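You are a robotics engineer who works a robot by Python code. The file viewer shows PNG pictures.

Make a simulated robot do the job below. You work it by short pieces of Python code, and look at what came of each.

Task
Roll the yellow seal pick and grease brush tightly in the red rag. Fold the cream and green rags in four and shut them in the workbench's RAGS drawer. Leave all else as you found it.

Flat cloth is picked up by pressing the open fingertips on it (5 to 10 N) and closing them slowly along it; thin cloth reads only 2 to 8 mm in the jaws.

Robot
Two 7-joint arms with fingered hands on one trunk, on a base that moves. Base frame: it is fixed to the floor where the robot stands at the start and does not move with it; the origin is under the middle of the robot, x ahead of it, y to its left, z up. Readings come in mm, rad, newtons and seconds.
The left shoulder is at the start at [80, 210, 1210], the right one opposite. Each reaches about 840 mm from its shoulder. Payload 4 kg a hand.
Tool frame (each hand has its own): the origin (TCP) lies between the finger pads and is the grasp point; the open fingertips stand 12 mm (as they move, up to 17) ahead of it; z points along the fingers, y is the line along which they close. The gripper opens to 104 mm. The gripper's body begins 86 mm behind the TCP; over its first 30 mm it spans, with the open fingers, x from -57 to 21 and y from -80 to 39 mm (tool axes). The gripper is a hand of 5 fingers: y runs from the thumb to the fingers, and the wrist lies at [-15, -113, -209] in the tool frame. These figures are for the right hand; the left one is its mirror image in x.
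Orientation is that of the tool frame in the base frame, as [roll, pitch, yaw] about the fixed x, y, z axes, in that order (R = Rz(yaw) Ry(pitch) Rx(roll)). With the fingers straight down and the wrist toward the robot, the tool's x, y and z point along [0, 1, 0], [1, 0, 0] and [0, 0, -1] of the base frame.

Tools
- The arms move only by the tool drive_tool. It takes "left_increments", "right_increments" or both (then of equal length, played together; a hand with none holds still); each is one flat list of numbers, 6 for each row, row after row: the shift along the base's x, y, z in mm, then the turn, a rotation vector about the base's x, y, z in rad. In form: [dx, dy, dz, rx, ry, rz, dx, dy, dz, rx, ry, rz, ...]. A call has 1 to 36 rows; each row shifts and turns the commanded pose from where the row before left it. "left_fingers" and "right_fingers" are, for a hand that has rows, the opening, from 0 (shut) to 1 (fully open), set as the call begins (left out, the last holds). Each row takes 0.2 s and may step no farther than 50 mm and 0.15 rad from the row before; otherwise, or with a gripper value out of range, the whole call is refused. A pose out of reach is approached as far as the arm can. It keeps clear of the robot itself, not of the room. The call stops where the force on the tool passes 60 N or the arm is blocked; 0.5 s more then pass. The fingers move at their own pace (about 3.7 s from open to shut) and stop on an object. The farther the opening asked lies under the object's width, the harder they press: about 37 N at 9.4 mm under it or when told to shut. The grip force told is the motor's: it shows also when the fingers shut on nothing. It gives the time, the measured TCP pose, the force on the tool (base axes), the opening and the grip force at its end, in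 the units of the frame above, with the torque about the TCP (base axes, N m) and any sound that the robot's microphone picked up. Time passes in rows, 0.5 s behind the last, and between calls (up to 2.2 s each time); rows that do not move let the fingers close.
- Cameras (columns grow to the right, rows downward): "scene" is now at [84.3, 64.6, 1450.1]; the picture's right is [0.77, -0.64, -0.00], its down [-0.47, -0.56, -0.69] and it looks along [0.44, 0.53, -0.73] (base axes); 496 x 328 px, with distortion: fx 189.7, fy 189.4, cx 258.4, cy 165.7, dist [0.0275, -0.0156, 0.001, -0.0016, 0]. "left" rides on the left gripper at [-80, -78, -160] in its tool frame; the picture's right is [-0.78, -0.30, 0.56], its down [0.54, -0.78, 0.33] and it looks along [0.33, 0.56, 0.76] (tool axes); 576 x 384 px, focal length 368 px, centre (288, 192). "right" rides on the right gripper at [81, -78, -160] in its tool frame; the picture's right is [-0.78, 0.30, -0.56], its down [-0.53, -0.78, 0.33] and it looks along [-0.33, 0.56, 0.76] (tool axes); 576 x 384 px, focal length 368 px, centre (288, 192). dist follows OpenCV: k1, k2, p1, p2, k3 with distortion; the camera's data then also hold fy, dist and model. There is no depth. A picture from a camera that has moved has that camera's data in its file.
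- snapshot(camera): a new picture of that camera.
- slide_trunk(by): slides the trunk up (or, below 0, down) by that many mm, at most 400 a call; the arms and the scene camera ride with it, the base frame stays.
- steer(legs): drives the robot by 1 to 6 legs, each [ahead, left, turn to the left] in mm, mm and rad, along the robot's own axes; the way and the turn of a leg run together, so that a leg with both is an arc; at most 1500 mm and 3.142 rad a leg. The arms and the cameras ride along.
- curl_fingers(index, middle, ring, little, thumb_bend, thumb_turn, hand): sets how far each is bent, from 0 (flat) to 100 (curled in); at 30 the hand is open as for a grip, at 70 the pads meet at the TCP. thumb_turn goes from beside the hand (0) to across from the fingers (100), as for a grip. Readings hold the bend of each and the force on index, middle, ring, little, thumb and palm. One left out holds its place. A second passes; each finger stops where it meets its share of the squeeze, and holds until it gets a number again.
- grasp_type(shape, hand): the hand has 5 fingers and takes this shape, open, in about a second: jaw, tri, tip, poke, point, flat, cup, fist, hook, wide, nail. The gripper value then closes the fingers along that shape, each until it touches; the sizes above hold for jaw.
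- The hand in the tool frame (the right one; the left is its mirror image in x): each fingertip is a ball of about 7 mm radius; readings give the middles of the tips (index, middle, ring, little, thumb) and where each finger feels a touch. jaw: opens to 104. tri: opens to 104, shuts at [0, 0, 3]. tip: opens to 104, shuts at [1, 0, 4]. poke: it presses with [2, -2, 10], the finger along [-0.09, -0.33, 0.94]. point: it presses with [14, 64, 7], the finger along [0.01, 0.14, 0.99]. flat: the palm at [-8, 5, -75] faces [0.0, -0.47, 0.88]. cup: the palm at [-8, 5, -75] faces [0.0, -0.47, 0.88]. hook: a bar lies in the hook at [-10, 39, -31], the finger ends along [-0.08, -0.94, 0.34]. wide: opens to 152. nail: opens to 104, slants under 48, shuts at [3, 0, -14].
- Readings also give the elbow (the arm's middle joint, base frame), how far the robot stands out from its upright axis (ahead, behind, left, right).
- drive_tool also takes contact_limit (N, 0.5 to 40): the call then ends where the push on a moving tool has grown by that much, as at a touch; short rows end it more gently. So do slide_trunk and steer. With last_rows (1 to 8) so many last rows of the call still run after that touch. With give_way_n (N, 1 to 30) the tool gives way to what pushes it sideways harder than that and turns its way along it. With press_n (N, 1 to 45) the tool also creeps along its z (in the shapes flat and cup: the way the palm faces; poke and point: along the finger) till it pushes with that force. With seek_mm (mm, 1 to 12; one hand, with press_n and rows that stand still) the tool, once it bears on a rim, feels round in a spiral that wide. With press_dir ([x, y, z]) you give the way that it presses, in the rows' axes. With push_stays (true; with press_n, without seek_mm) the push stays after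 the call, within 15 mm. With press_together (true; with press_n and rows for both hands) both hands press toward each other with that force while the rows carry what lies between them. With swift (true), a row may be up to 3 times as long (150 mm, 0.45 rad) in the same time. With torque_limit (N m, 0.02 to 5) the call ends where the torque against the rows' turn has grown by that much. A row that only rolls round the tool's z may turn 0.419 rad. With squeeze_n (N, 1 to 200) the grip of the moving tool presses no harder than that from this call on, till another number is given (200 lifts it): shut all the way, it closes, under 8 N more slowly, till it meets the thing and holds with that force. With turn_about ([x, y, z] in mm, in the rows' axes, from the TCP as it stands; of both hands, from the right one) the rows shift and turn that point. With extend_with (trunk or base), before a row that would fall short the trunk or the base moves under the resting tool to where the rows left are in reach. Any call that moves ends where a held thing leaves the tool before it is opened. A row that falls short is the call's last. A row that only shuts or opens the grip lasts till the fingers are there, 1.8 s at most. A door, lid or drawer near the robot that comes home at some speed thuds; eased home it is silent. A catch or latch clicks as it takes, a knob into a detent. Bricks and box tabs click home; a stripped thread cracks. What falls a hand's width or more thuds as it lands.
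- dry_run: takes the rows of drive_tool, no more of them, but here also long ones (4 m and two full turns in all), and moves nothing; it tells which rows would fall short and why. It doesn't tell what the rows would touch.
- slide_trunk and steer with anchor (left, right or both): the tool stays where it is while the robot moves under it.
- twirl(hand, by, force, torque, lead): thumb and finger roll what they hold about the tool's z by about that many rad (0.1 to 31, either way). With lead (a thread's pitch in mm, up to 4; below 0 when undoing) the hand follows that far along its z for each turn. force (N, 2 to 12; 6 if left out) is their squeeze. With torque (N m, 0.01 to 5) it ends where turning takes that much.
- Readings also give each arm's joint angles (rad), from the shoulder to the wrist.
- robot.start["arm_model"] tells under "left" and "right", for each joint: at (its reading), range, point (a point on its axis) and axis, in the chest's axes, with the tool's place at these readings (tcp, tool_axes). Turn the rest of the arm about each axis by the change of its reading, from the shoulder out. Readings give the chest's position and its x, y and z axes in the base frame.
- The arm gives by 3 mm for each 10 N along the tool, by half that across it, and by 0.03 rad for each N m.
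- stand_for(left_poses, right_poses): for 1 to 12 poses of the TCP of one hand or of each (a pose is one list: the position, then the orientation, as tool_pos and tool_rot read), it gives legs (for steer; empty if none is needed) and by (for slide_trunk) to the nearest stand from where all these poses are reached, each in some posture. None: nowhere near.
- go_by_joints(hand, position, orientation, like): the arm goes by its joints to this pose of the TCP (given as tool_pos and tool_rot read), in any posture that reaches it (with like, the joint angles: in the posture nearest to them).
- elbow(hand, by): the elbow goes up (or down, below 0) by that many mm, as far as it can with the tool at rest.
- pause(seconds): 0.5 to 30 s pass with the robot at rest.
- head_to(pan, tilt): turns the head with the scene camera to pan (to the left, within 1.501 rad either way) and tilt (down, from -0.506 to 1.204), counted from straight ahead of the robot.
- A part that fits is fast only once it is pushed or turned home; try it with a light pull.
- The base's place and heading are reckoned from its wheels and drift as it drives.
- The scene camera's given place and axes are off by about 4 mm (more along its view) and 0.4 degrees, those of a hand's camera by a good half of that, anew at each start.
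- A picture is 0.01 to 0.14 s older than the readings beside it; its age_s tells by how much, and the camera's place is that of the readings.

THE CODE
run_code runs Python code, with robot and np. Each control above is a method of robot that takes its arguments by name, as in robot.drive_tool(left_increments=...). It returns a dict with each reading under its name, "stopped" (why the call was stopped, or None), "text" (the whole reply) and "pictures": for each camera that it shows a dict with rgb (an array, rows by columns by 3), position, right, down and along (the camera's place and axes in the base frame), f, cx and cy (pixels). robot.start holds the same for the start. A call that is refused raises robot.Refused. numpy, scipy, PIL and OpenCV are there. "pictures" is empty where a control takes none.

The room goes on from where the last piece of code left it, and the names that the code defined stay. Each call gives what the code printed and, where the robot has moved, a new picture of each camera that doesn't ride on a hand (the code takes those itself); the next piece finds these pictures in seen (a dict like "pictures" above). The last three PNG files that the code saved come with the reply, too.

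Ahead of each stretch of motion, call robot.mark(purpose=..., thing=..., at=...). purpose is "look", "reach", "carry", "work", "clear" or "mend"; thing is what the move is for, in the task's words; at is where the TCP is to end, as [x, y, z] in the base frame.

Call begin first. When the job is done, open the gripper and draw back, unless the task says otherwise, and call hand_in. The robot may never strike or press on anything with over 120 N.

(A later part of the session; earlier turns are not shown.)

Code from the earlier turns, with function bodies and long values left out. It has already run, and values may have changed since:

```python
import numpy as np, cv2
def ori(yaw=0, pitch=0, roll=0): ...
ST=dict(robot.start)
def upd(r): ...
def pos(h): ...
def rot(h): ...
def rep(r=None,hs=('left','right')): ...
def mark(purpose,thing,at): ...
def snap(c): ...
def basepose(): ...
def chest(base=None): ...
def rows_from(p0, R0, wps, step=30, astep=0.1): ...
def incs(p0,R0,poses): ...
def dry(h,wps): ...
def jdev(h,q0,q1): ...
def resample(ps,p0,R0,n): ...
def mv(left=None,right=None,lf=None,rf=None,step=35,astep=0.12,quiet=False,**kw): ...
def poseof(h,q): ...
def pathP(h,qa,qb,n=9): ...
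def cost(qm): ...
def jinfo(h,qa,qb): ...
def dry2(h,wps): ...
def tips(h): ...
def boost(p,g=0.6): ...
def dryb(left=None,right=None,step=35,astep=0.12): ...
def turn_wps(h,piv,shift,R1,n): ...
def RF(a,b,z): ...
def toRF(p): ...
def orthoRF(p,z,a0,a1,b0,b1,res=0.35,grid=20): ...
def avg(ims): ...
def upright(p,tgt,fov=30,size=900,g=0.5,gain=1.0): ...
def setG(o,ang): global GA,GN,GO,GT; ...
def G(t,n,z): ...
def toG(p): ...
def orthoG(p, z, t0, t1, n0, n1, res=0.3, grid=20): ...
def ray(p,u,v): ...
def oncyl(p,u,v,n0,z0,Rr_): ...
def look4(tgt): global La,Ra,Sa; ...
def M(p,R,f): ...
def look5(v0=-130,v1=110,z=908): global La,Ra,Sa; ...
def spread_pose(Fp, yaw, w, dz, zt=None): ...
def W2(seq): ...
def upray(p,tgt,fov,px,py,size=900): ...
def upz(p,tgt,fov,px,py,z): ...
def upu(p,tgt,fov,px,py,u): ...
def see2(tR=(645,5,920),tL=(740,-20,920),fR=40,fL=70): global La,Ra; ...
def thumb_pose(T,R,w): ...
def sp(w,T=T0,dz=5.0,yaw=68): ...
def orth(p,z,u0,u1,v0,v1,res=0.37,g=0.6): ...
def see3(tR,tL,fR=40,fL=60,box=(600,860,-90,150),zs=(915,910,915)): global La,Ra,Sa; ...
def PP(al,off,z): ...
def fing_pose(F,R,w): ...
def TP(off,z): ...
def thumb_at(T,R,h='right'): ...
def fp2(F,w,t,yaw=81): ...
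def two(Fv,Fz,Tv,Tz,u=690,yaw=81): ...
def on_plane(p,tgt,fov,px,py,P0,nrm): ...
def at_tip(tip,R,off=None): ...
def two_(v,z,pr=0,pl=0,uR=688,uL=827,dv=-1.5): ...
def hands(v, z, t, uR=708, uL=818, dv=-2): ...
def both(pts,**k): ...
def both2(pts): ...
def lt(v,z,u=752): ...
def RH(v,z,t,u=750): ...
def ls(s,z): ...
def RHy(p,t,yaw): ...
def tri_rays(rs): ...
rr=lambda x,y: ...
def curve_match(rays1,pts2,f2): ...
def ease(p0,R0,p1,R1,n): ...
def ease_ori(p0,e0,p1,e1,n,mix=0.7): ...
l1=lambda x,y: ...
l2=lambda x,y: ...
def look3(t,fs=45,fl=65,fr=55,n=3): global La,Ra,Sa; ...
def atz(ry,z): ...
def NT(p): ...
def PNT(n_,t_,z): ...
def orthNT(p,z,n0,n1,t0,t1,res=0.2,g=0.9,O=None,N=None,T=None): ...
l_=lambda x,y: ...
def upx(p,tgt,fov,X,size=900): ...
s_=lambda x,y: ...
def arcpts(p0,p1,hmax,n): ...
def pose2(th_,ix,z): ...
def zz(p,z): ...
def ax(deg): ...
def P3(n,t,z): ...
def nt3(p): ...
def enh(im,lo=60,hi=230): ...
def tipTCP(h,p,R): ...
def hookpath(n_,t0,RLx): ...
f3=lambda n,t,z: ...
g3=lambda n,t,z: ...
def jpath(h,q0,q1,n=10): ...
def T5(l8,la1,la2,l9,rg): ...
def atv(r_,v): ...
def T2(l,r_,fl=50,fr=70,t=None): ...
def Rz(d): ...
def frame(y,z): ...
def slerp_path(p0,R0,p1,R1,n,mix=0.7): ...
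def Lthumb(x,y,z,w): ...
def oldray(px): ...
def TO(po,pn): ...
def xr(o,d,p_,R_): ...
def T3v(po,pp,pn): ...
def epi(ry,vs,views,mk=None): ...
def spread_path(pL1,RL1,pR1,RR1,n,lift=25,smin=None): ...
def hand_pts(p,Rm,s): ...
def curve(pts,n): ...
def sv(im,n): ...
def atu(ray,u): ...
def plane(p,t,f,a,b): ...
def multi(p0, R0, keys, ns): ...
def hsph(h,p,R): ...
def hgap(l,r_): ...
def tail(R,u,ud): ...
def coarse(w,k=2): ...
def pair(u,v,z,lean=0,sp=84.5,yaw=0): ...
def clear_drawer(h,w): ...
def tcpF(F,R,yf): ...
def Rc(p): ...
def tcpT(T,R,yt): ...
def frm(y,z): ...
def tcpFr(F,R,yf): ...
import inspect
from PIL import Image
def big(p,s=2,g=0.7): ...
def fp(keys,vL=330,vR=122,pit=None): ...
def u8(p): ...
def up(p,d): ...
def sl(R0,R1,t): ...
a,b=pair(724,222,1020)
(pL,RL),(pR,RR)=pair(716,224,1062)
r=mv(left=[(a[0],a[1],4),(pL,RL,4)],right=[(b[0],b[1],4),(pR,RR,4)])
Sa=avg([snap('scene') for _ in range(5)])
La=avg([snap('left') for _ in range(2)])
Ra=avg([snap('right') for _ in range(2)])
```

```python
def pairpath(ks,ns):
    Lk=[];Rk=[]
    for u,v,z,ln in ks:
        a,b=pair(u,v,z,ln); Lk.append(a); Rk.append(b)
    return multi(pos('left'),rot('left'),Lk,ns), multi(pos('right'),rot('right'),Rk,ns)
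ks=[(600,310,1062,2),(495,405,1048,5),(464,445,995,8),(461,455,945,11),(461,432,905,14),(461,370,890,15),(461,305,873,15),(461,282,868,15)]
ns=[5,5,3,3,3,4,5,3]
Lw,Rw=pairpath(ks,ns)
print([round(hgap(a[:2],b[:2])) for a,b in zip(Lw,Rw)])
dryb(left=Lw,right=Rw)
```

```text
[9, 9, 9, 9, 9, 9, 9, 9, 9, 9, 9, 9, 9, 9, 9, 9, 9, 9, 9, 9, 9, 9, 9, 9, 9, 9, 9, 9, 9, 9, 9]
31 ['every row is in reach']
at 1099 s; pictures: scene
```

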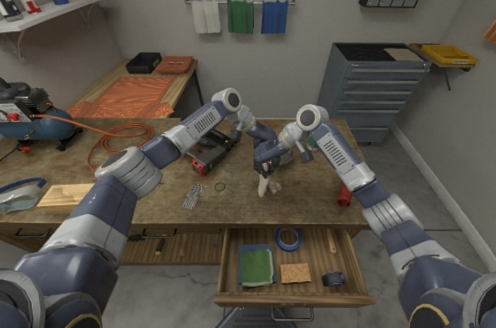

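```python
cl,cr=clear_drawer('left',Lw),clear_drawer('right',Rw); print(cl,cr)
assert min(cl,cr)>8
mark('carry','cream rag',Lw[-1][0])
r=mv(left=Lw,right=Rw)
Sa=avg([snap('scene') for _ in range(5)])
La=avg([snap('left') for _ in range(2)])
Ra=avg([snap('right') for _ in range(2)])
sv(upright(Sa,np.array([461,290,800.]),32),'a.png')
sv(big(La),'b.png'); sv(big(Ra),'c.png')
```

```text
13.8296984641361 31.409173570099476
left p [503.1 283.5 867.4] z [-0.01  0.24 -0.97] y [ 0.03 -0.97 -0.24] F [-0.6  0.6  1. ] w 5.0 gf 15.1 ff [0.0, 0.0, 0.0, 0.0, 0.0, 0.0] elb [ 369.  606. 1090.] q [ 0.76  0.67 -1.76  1.69  0.86 -1.2  -0.55]
right p [418.2 281.6 867.7] z [-0.01  0.27 -0.96] y [-0.03  0.96  0.27] F [1.5 0.2 1.3] w 0.0 gf 14.9 ff [0.0, 0.1, 0.1, 0.0, 0.0, 0.0] elb [ 293. -142. 1089.] q [ 1.24  0.64 -2.28  1.77  1.24 -0.67 -1.02]
  > left joints allow a turn about the tool's z of: [2.793, -1.745]
  > right joints allow a turn about the tool's z of: [0.349, -1.396]
at 1106 s; pictures: scene, a.png, b.png, c.png
```

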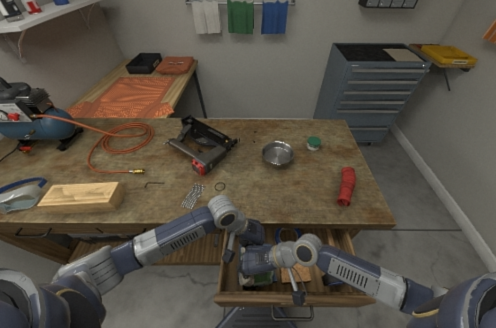

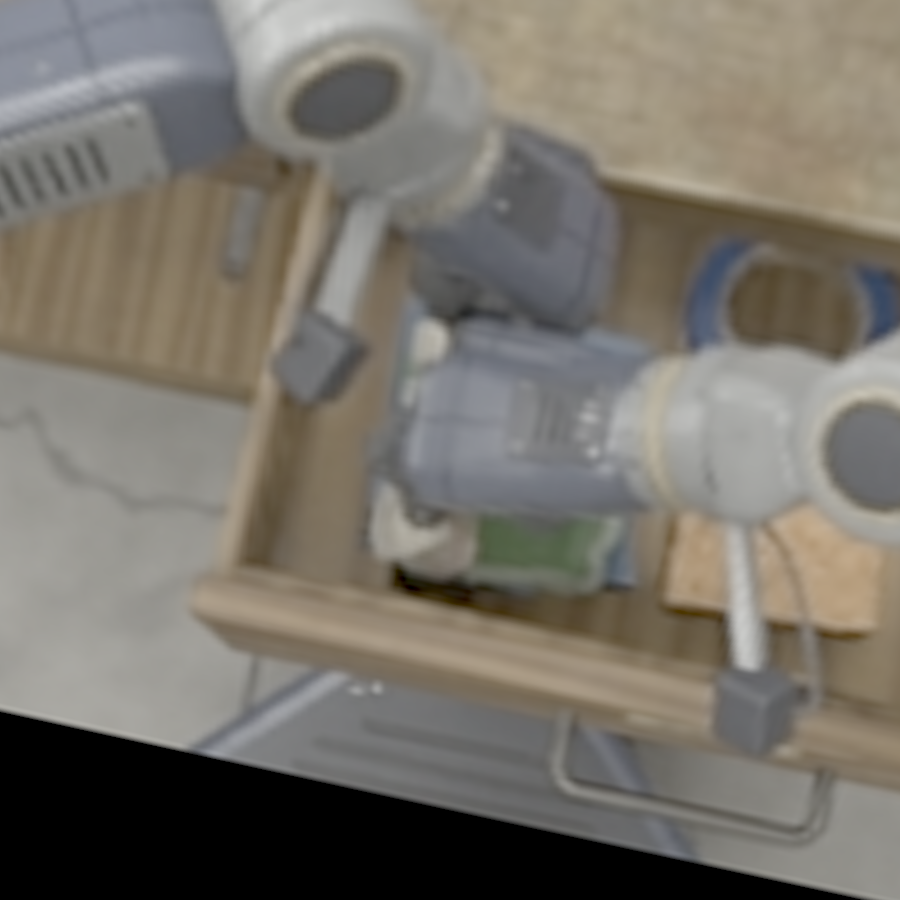

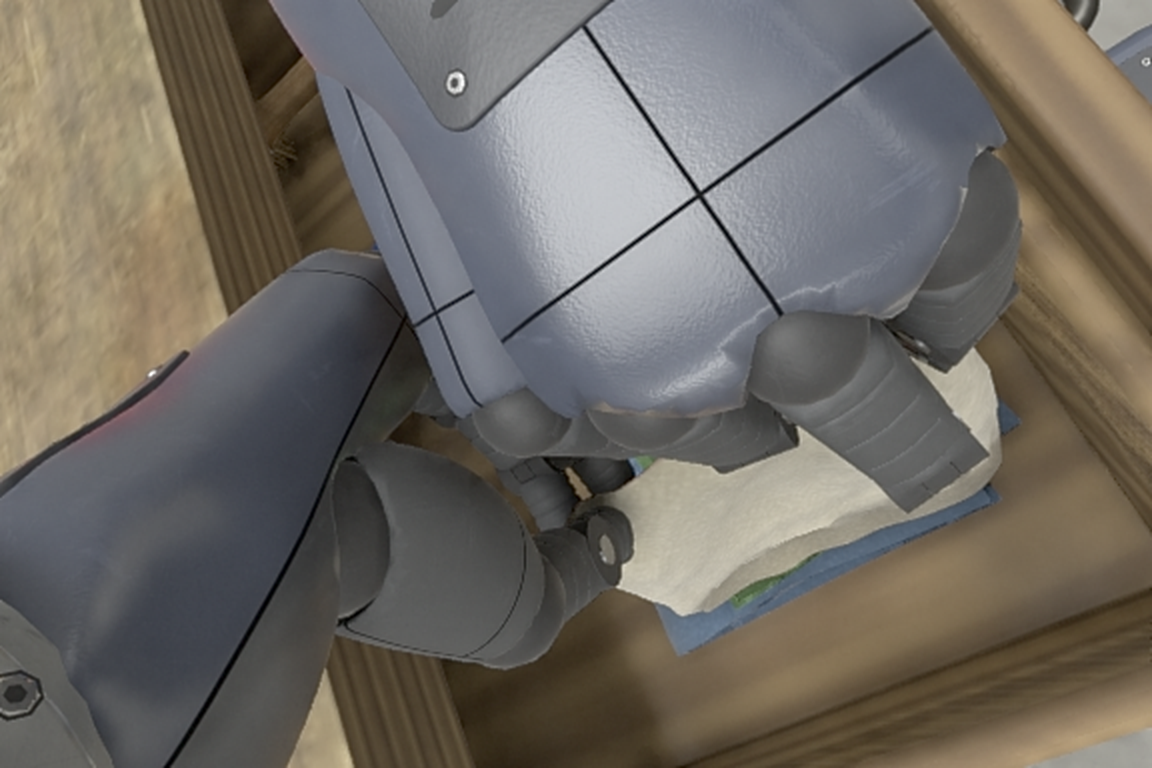

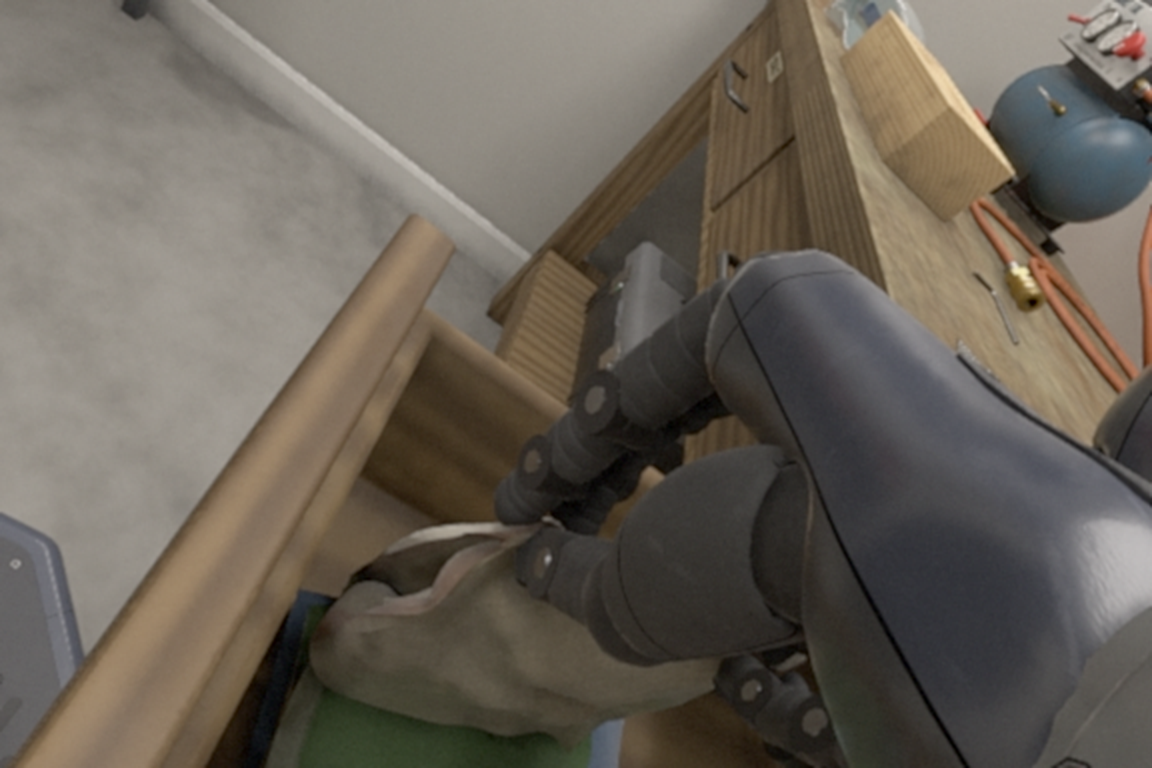

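```python
La=avg([snap('left') for _ in range(5)])
Ra=avg([snap('right') for _ in range(5)])
def crop(p,x0,y0,x1,y1,s=4,g=0.6):
    im=np.clip(p['rgb'][y0:y1,x0:x1],0,255).astype(float)
    im=im/np.percentile(im,99.5); im=(255*np.clip(im,0,1)**g).astype(np.uint8)
    return Image.fromarray(im).resize(((x1-x0)*s,(y1-y0)*s),Image.BICUBIC)
sv(crop(La,280,150,530,350,4,1.2),'b.png'); sv(crop(Ra,130,240,400,384,4,0.8),'c.png')
sv(orth(La,762,380,580,200,380,0.3,1.0),'a.png')
print(La['position'],Ra['position'])
```

```text
[ 421.714  317.268 1042.   ] [ 341.648  161.338 1000.8  ]
at 1106 s; pictures: b.png, c.png, a.png
```

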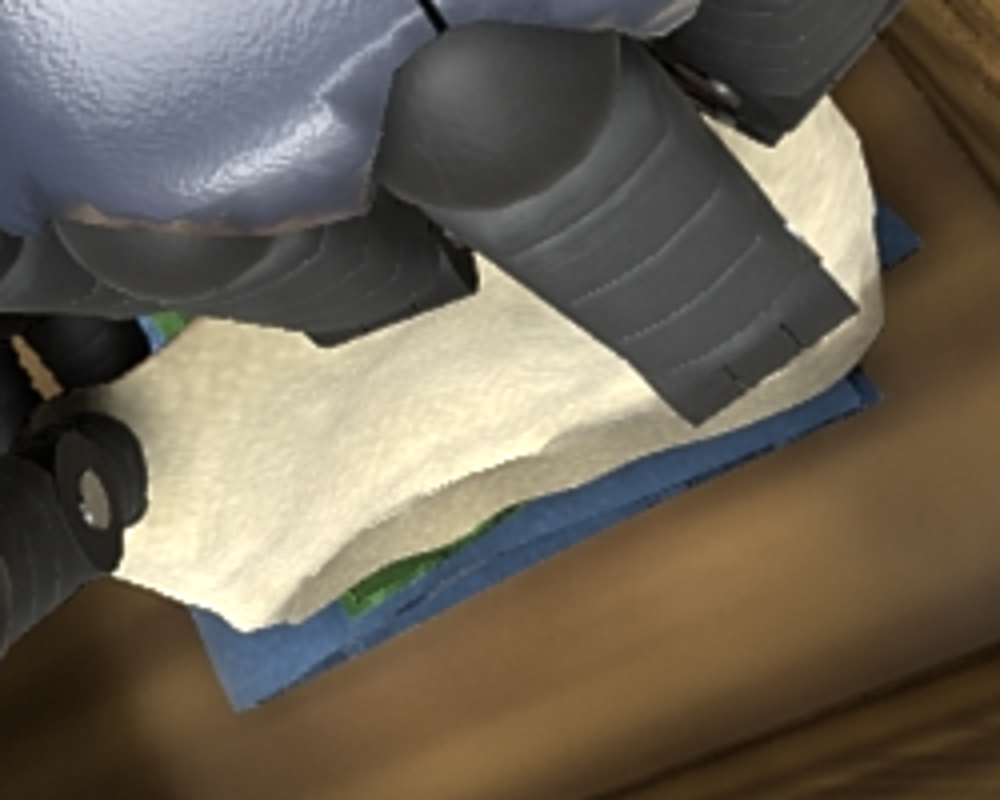

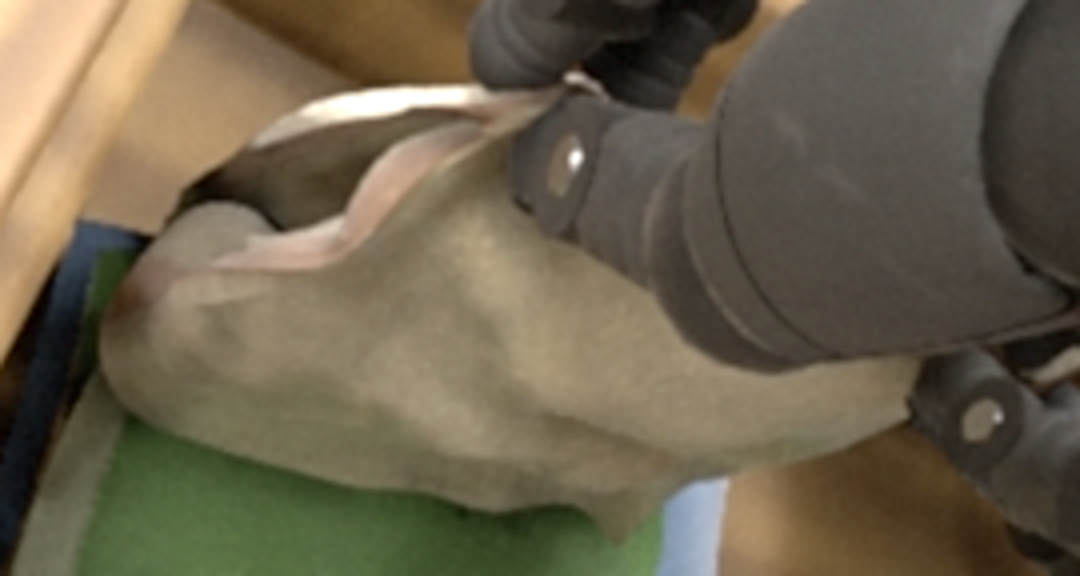

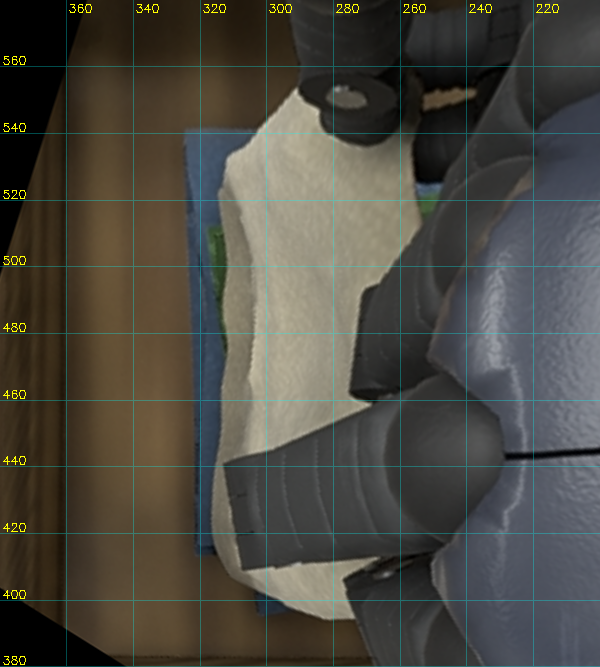

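```python
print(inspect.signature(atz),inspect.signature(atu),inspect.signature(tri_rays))
sv(orth(Ra,762,380,580,200,380,0.3,0.6),'a.png')
Sa=avg([snap('scene') for _ in range(8)])
sv(upright(Sa,np.array([440,290,790.]),14),'b.png')
```

```text
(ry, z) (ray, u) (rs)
at 1106 s; pictures: a.png, b.png
```

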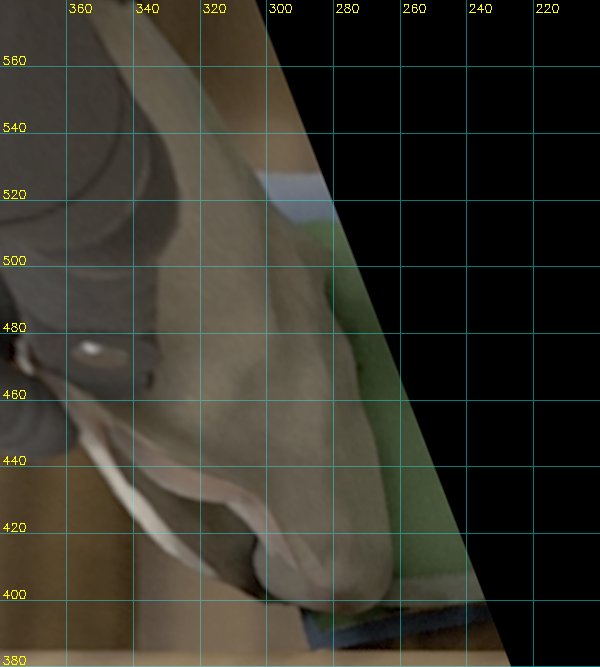

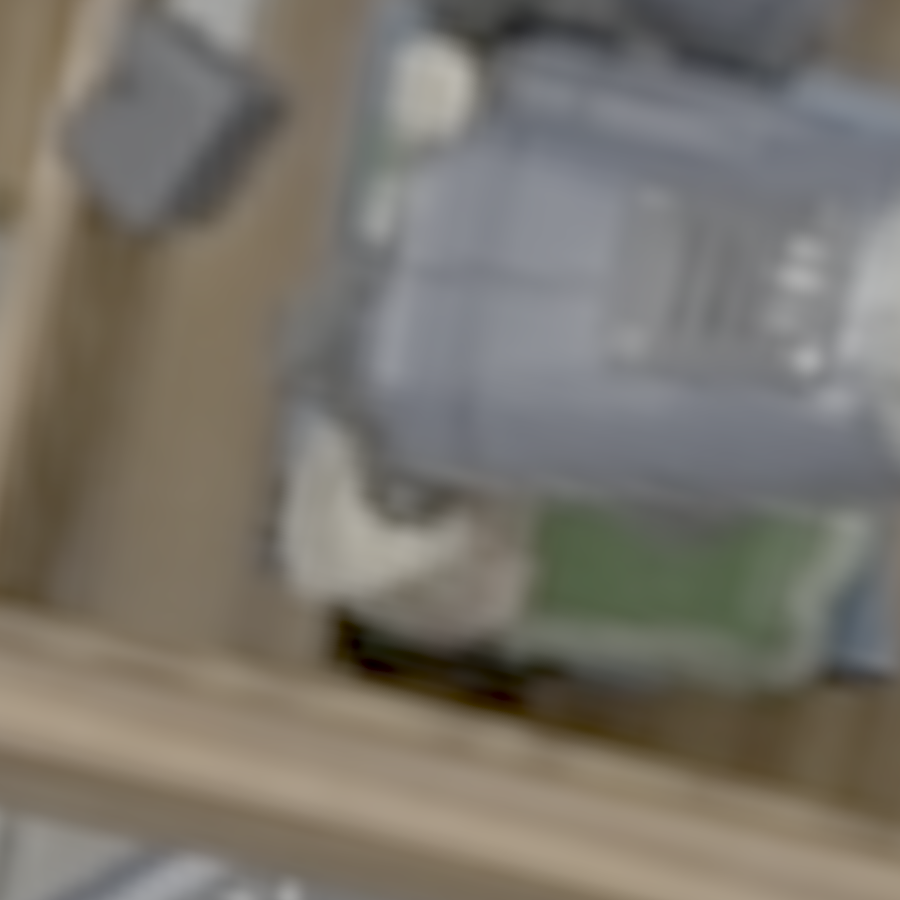

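```python
ks=[(461,290,886,15),(461,325,893,15),(461,345,886,15),(461,342,873,15),(461,330,870,15)]
ns=[3,4,4,3,3]
Lw,Rw=pairpath(ks,ns)
cl,cr=clear_drawer('left',Lw),clear_drawer('right',Rw); print(cl,cr)
assert min(cl,cr)>8
mark('mend','cream rag',Lw[-1][0])
r=mv(left=Lw,right=Rw)
La=avg([snap('left') for _ in range(4)])
Ra=avg([snap('right') for _ in range(4)])
sv(orth(Ra,762,380,580,230,410,0.3,0.6),'a.png')
sv(orth(La,762,380,580,230,410,0.3,0.8),'b.png')
sv(crop(Ra,110,220,400,384,4,0.8),'c.png')
```

```text
14.654281179284482 28.522542578221938
left p [503.6 330.9 870.2] z [-0.    0.26 -0.97] y [ 0.04 -0.97 -0.26] F [-0.5  1.5  0.3] w 5.0 gf 15.1 ff [0.1, 0.0, 0.0, 0.0, 0.1, 0.0] elb [ 346.  637. 1100.] q [ 0.96  0.72 -1.84  1.75  0.91 -1.21 -0.64]
right p [418.6 329.5 870.3] z [-0.01  0.27 -0.96] y [-0.03  0.96  0.27] F [2.1 0.8 1.2] w 0.0 gf 15.1 ff [0.0, 0.0, 0.1, 0.0, 0.0, 0.0] elb [ 300. -102. 1064.] q [ 1.1   0.5  -2.17  1.72  1.09 -0.71 -0.9 ]
  > left joints allow a turn about the tool's z of: [2.793, -1.745]
  > right joints allow a turn about the tool's z of: [0.524, -1.396]
at 1111 s; pictures: scene, a.png, b.png, c.png
```

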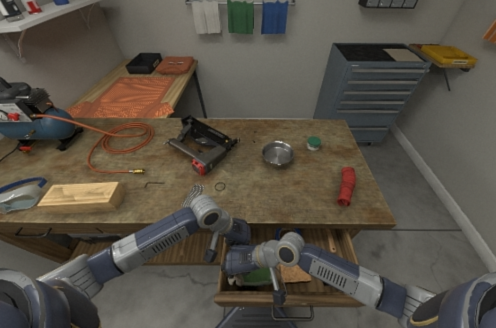

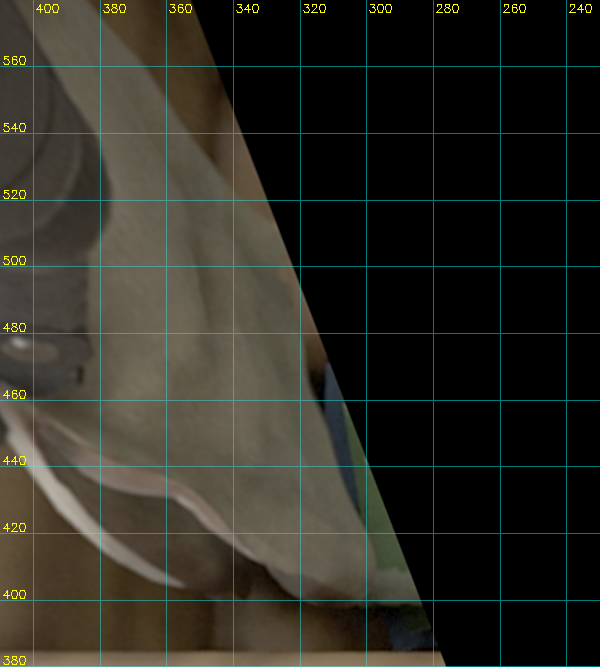

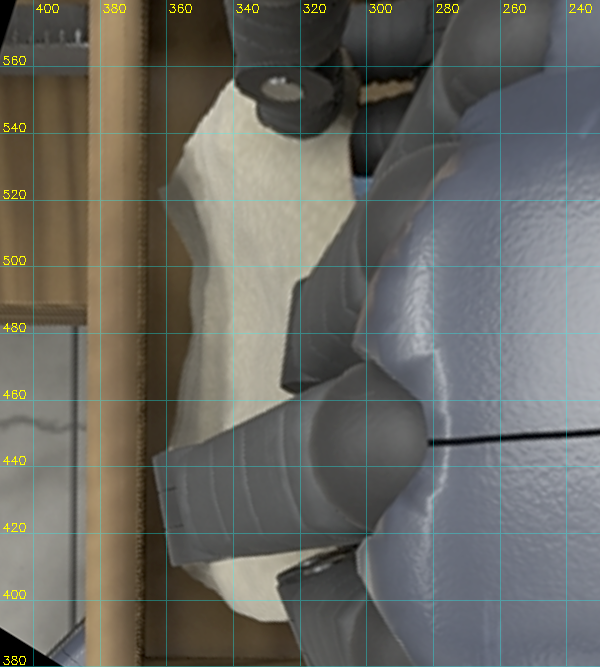

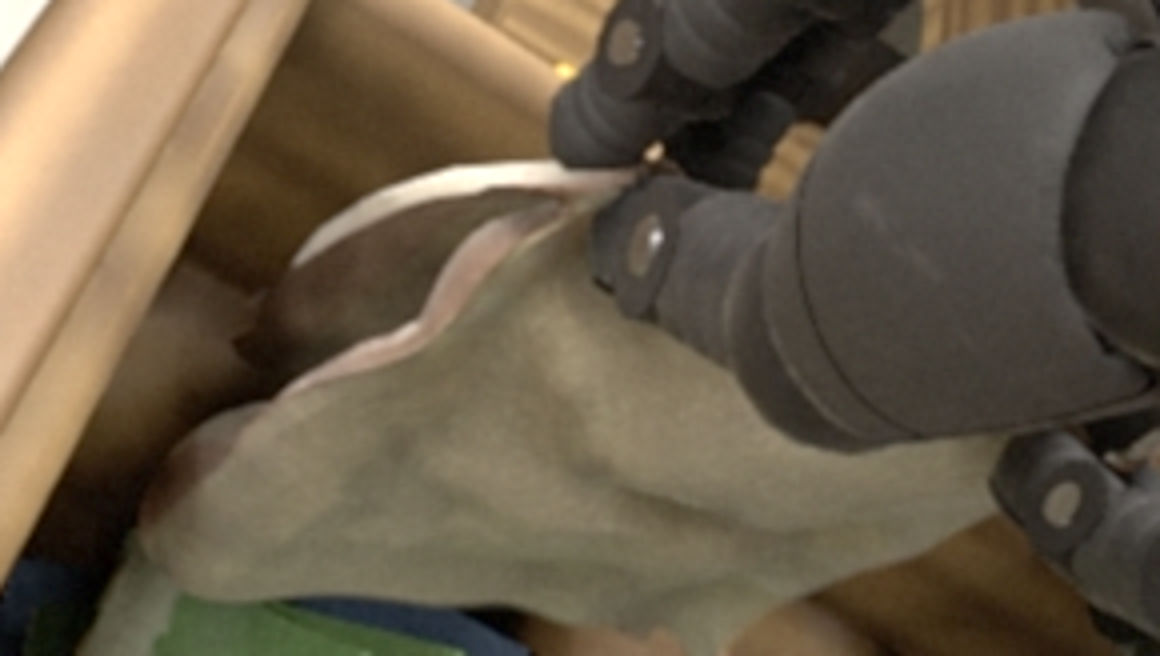

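```python
ks=[(461,303,868,15),(461,278,861,15),(462,252,845,14),(463,228,816,10),(463,210,785,6)]
ns=[3,3,3,4,5]
Lw,Rw=pairpath(ks,ns)
cl,cr=clear_drawer('left',Lw),clear_drawer('right',Rw); print(cl,cr)
assert min(cl,cr)>6
mark('carry','cream rag',Lw[-1][0])
r=mv(left=Lw,right=Rw)
La=avg([snap('left') for _ in range(4)])
Ra=avg([snap('right') for _ in range(4)])
sv(orth(La,772,380,580,170,370,0.3,0.8),'a.png')
sv(big(La),'b.png'); sv(big(Ra,2,0.55),'c.png')
```

```text
9.148447520932109 23.244788271661662
left p [504.6 210.3 785.4] z [-0.    0.09 -1.  ] y [ 0.04 -1.   -0.09] F [-1.1  2.  -0.5] w 5.2 gf 14.8 ff [0.1, 0.0, 0.1, 0.0, 0.0, 0.0] elb [ 359.  557. 1061.] q [ 0.56  0.51 -1.67  1.35  0.88 -0.87 -0.72]
right p [420.1 209.5 784.8] z [-0.    0.12 -0.99] y [-0.03  0.99  0.12] F [ 1.  -0.4  1.7] w 0.0 gf 15.0 ff [0.0, 0.1, 0.1, 0.0, 0.0, 0.1] elb [ 291. -158. 1102.] q [ 1.28  0.7  -2.38  1.58  1.34 -0.6  -1.2 ]
  > left joints allow a turn about the tool's z of: [2.443, -1.745]
  > right joints allow a turn about the tool's z of: [0.349, -1.396]
at 1115 s; pictures: scene, a.png, b.png, c.png
```

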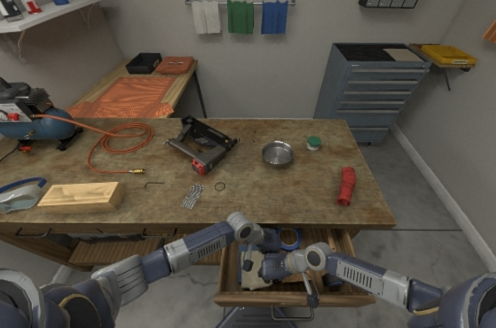

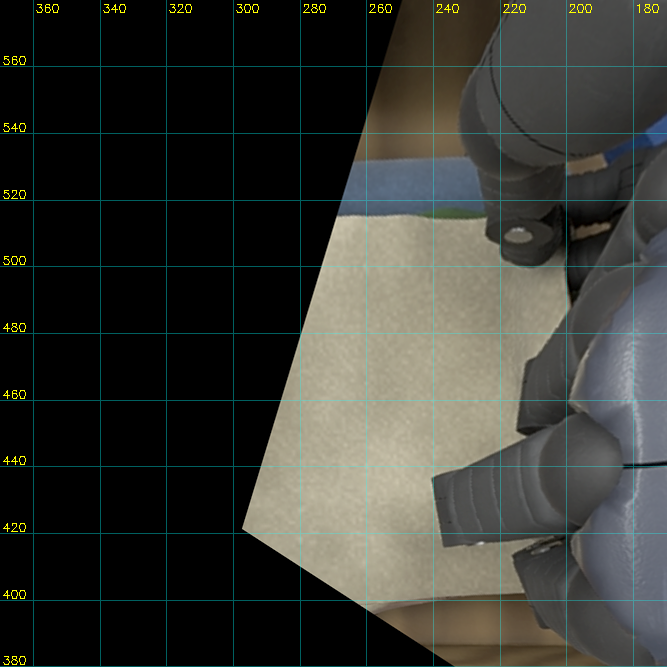

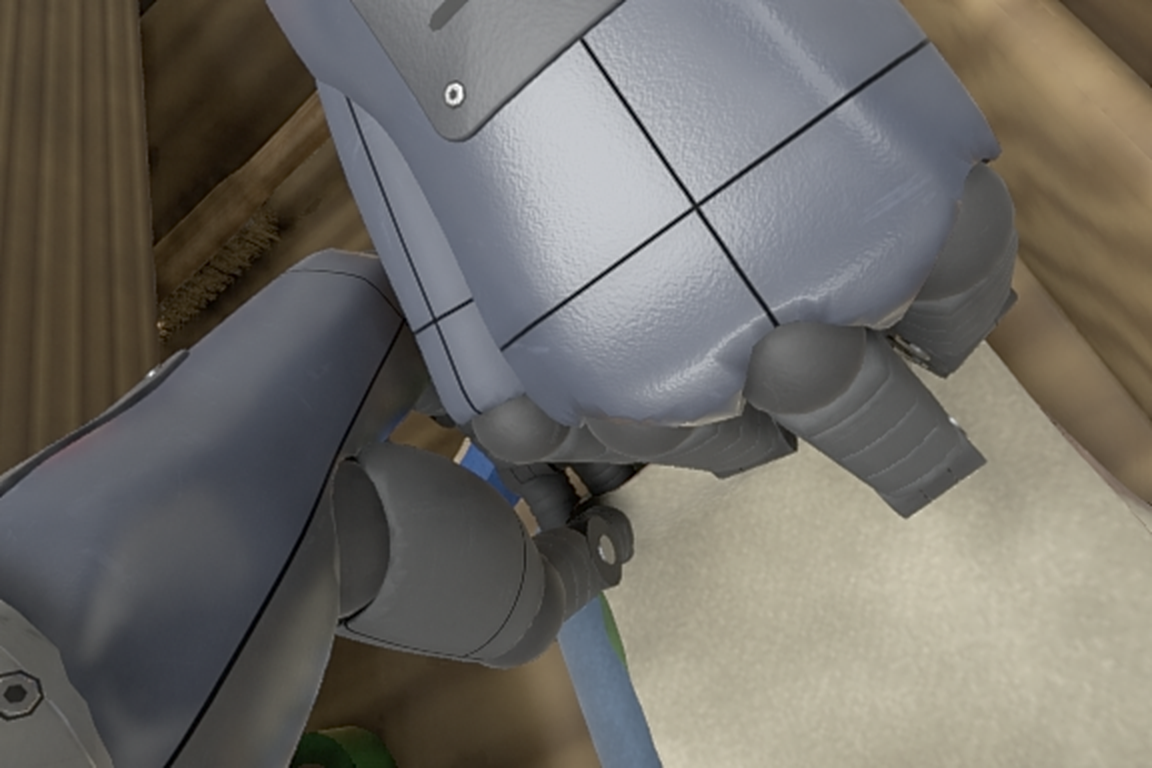

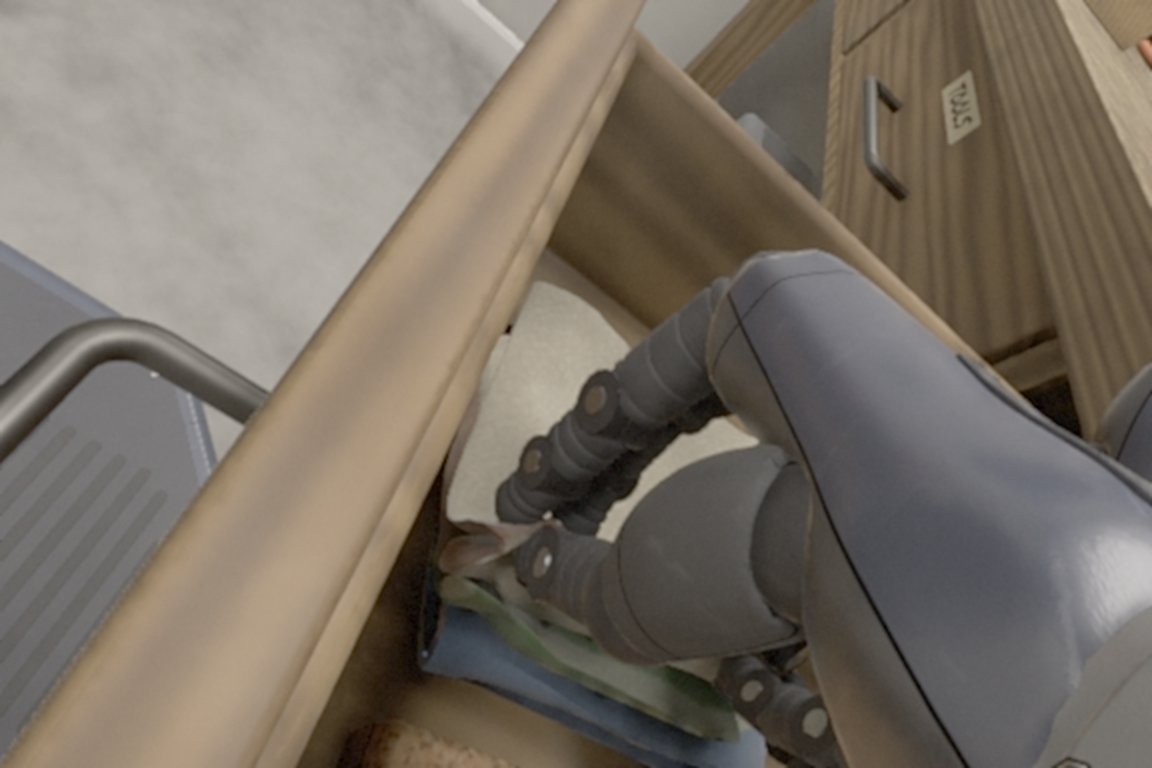

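```python
Sa=avg([snap('scene') for _ in range(8)])
sv(orth(Sa,772,360,600,150,400,0.35,0.8),'a.png')
```

```text
at 1115 s; pictures: a.png
```

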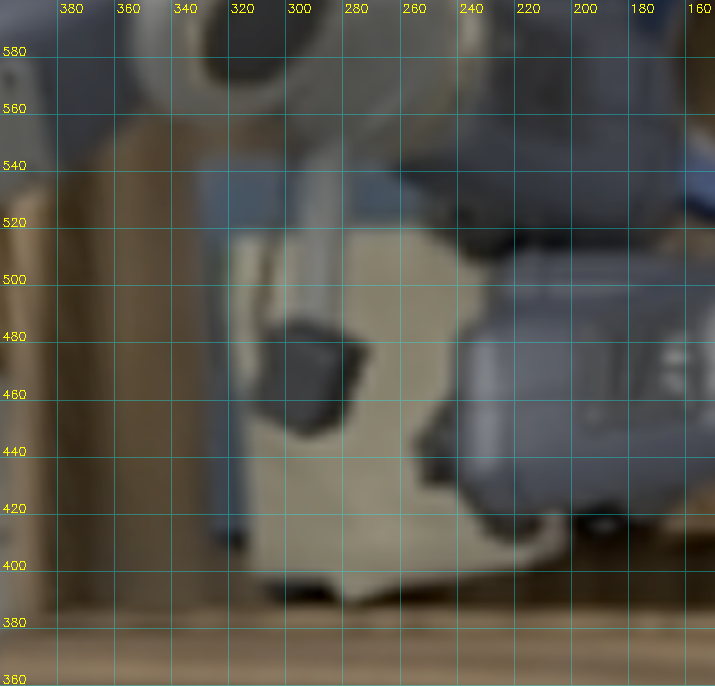

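```python
ks=[(463,209,787,6),(463,208,794,6),(462,208,815,5),(461,215,870,3),(461,235,935,0)]
ns=[2,4,2,3,3]
Lw,Rw=pairpath(ks,ns)
cl,cr=clear_drawer('left',Lw),clear_drawer('right',Rw); print(cl,cr)
assert min(cl,cr)>6
mark('clear','cream rag',Lw[-1][0])
r=mv(left=Lw,right=Rw,lf=0.28,rf=0.28)
La=avg([snap('left') for _ in range(4)])
Ra=avg([snap('right') for _ in range(4)])
sv(orth(La,772,360,580,150,370,0.3,0.8),'a.png')
sv(big(La),'b.png'); sv(big(Ra,2,0.55),'c.png')
```

```text
9.459295168376002 22.593348849259584
left p [503.5 236.2 934.9] z [-0.   -0.01 -1.  ] y [ 0.04 -1.    0.01] F [-0.5  1.   1.4] w 30.0 gf 0.1 ff [0.0, 0.1, 0.0, 0.0, 0.0, 0.0] elb [ 363.  606. 1086.] q [ 0.78  0.66 -1.65  1.81  1.01 -1.15 -0.59]
right p [419.2 234.5 935.1] z [-0.01  0.01 -1.  ] y [-0.04  1.    0.01] F [ 1.7 -1.2  1. ] w 30.4 gf 0.1 ff [0.0, 0.0, 0.0, 0.0, 0.0, 0.0] elb [ 322. -156. 1109.] q [ 1.12  0.75 -2.06  2.06  0.98 -1.05 -0.55]
  > left joints allow a turn about the tool's z of: [2.793, -1.745]
  > right joints allow a turn about the tool's z of: [2.094, -1.396]
at 1119 s; pictures: scene, a.png, b.png, c.png
```

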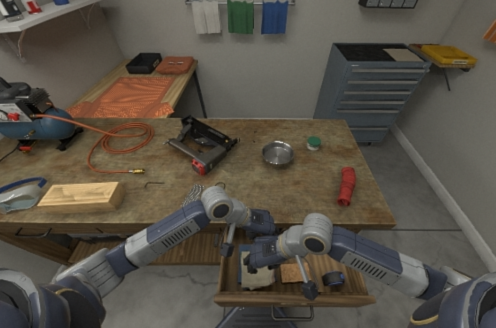

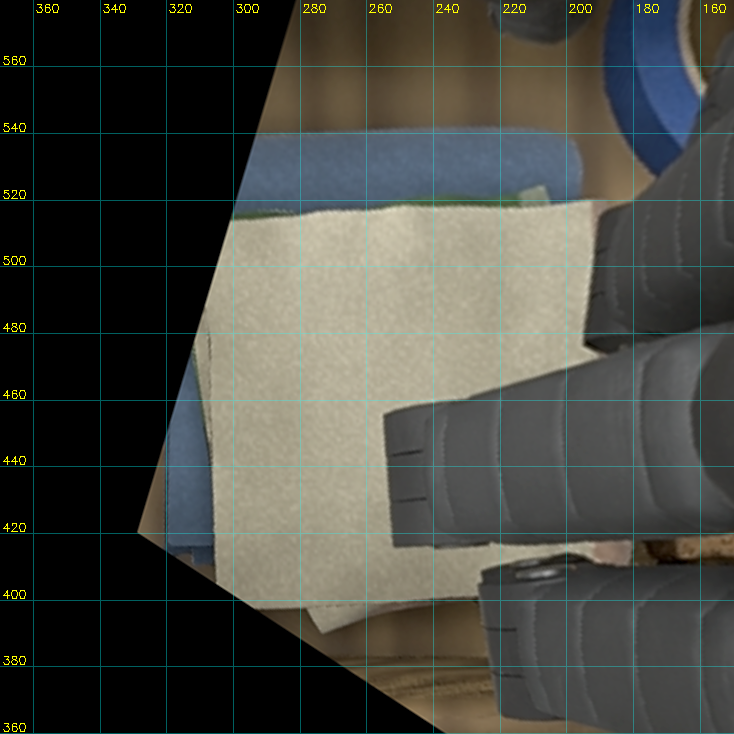

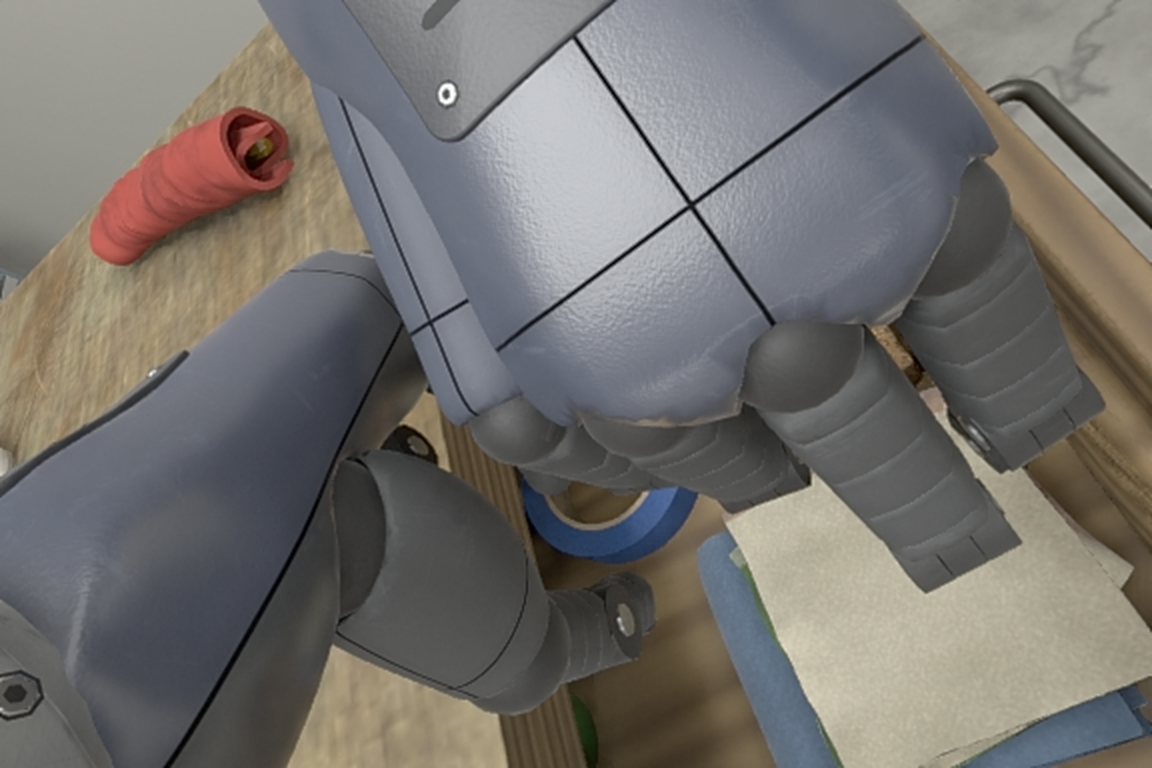

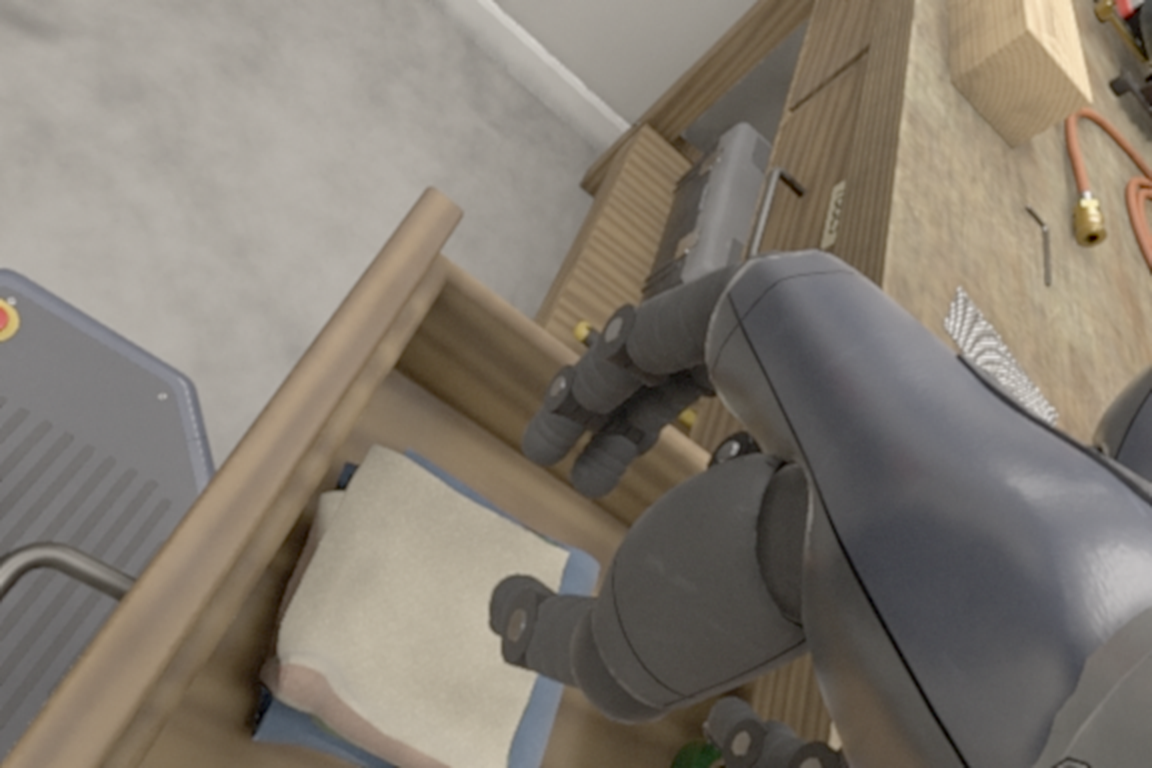

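```python
Sa=avg([snap('scene') for _ in range(6)])
sv(orth(Sa,773,260,420,20,260,0.3,0.7),'a.png')
sv(orth(La,773,260,420,20,260,0.3,0.7),'b.png')
sv(orth(Ra,773,260,420,20,260,0.3,0.7),'c.png')
print(basepose(),La['position'],Ra['position'],Sa['position'])
pR0,RR0=pos('right').copy(),rot('right').copy()
for yaw,pit in ((12,66),(20,55),(12,50),(25,66)):
    Rh=ori(yaw,pit,0)
    w=[(np.array([340,150,930.]),sl(RR0,Rh,0.4),4),(np.array([275,135,860.]),sl(RR0,Rh,0.8),4),(np.array([280,135,790.]),Rh,3),(np.array([320,139,771.]),Rh,2),(np.array([580,139,771.]),ori(yaw,66,0),6)]
    print(yaw,pit); dryb(right=w)
```

```text
(np.float64(163.188927459552), np.float64(251.81887132341984), np.float64(-0.0006990816987241244)) [ 420.148  312.18  1094.7  ] [ 342.677  151.279 1094.4  ] [ 277.098  251.396 1559.7  ]
12 66
19 ['right hand would fall short: row 2, 3, 4, 5, 6, 7, 8, 9, 10, 11, 12, 13, 14, 15, 16, 17, 18, 19 (row 2: joint 3 at its end (1 is at the shoulder); short by 12.0 mm and 0.07 rad; another posture of the arm reaches the last pose; with extend_with the robot looks for a place from which the rows are in reach)']
20 55
19 ['right hand would fall short: row 2, 3, 4, 5, 6, 7, 8, 9, 10, 11, 12, 13, 14, 15, 16, 17, 18, 19 (row 2: joint 3 at its end (1 is at the shoulder); short by 7.0 mm and 0.035 rad; another posture of the arm reaches the last pose; with extend_with the robot looks for a place from which the rows are in reach)']
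12 50
19 ['right hand would fall short: row 2, 3, 4, 5, 6, 7, 8, 9, 10, 11, 12, 13, 14, 15, 16, 17, 18, 19 (row 2: joint 3 at its end (1 is at the shoulder); short by 8.0 mm and 0.035 rad; another posture of the arm reaches the last pose; with extend_with the robot looks for a place from which the rows are in reach)']
25 66
19 ['right hand would fall short: row 2, 3, 4, 5, 6, 7, 8, 9, 10, 11, 12, 13, 14, 15, 16, 17, 18, 19 (row 2: joint 3 at its end (1 is at the shoulder); short by 8.0 mm and 0.052 rad; another posture of the arm reaches the last pose; with extend_with the robot looks for a place from which the rows are in reach)']
at 1119 s; pictures: scene, a.png, b.png, c.png
```

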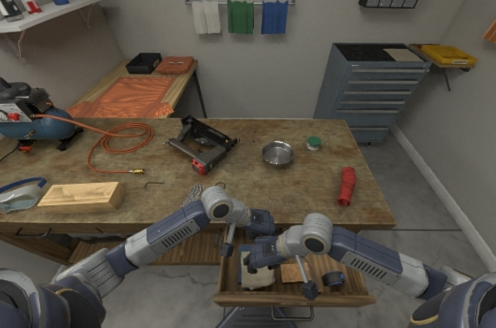

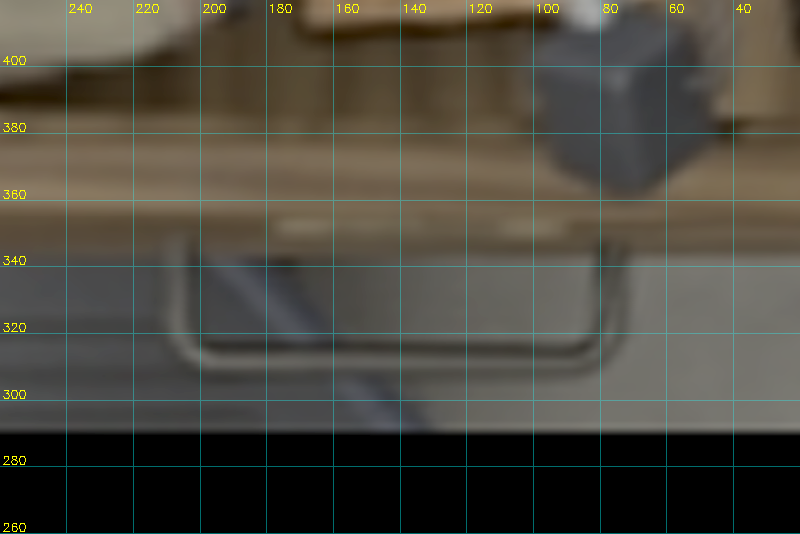

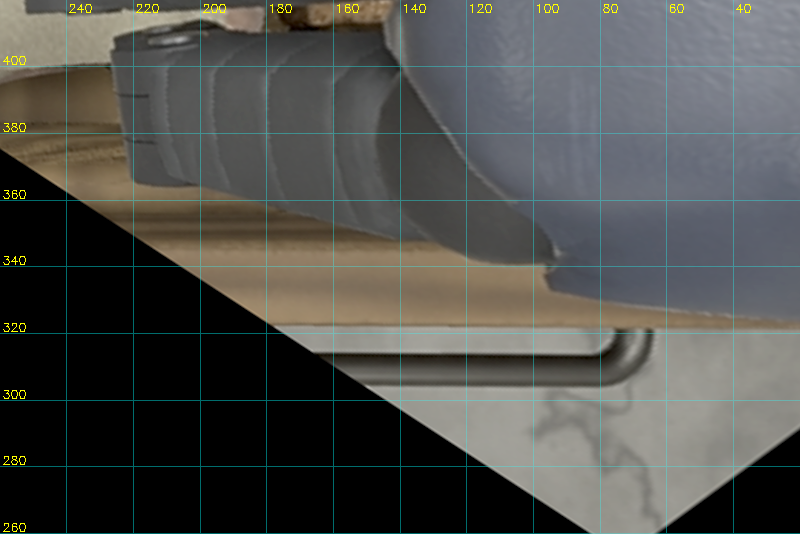

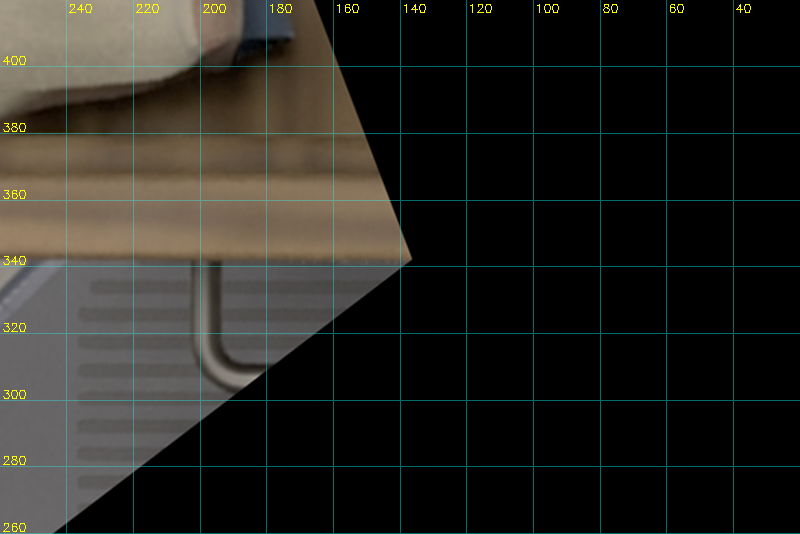

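```python
print(chest()[0])
qR=np.array(ST['right_joints']) if 'right_joints' in ST else None
print([k for k in ST.keys()])
```

```text
[ 167.751  251.336 1322.1  ]
['stopped', 'text', 't', 'left_tool_pos', 'left_tool_rot', 'left_contact_force', 'left_moment', 'left_gripper_width', 'left_finger_force', 'left_shape', 'left_bend', 'left_finger forces', 'left_fingertips', 'left_joint angles', 'left_elbow', 'right_tool_pos', 'right_tool_rot', 'right_contact_force', 'right_moment', 'right_gripper_width', 'right_finger_force', 'right_shape', 'right_bend', 'right_finger forces', 'right_fingertips', 'right_joint angles', 'right_elbow', 'trunk travel left (down, up)', 'robot x, y, heading', 'stands out', 'chest position', 'chest axes', 'head pan, tilt', 'pictures', 'arm_model', "left joints allow a turn about the tool's z of", 'left_mean force', 'right_mean force', 'left_touch', 'stopped in row 6 (left hand)', "right joints allow a turn about the tool's z of", 'stopped in row 8 (left hand)', 'right_touch', 'stopped in row 7 (right hand)', 'right_still pressing with', 'stopped in row 5 (left hand)', 'stopped in row 8 (right hand)', 'stopped in row 5 (right hand)', 'right hand out of reach, approached as far as the arm can', 'stopped in row 3 (left hand)']
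at 1119 s; pictures: none, as the robot has not moved
```

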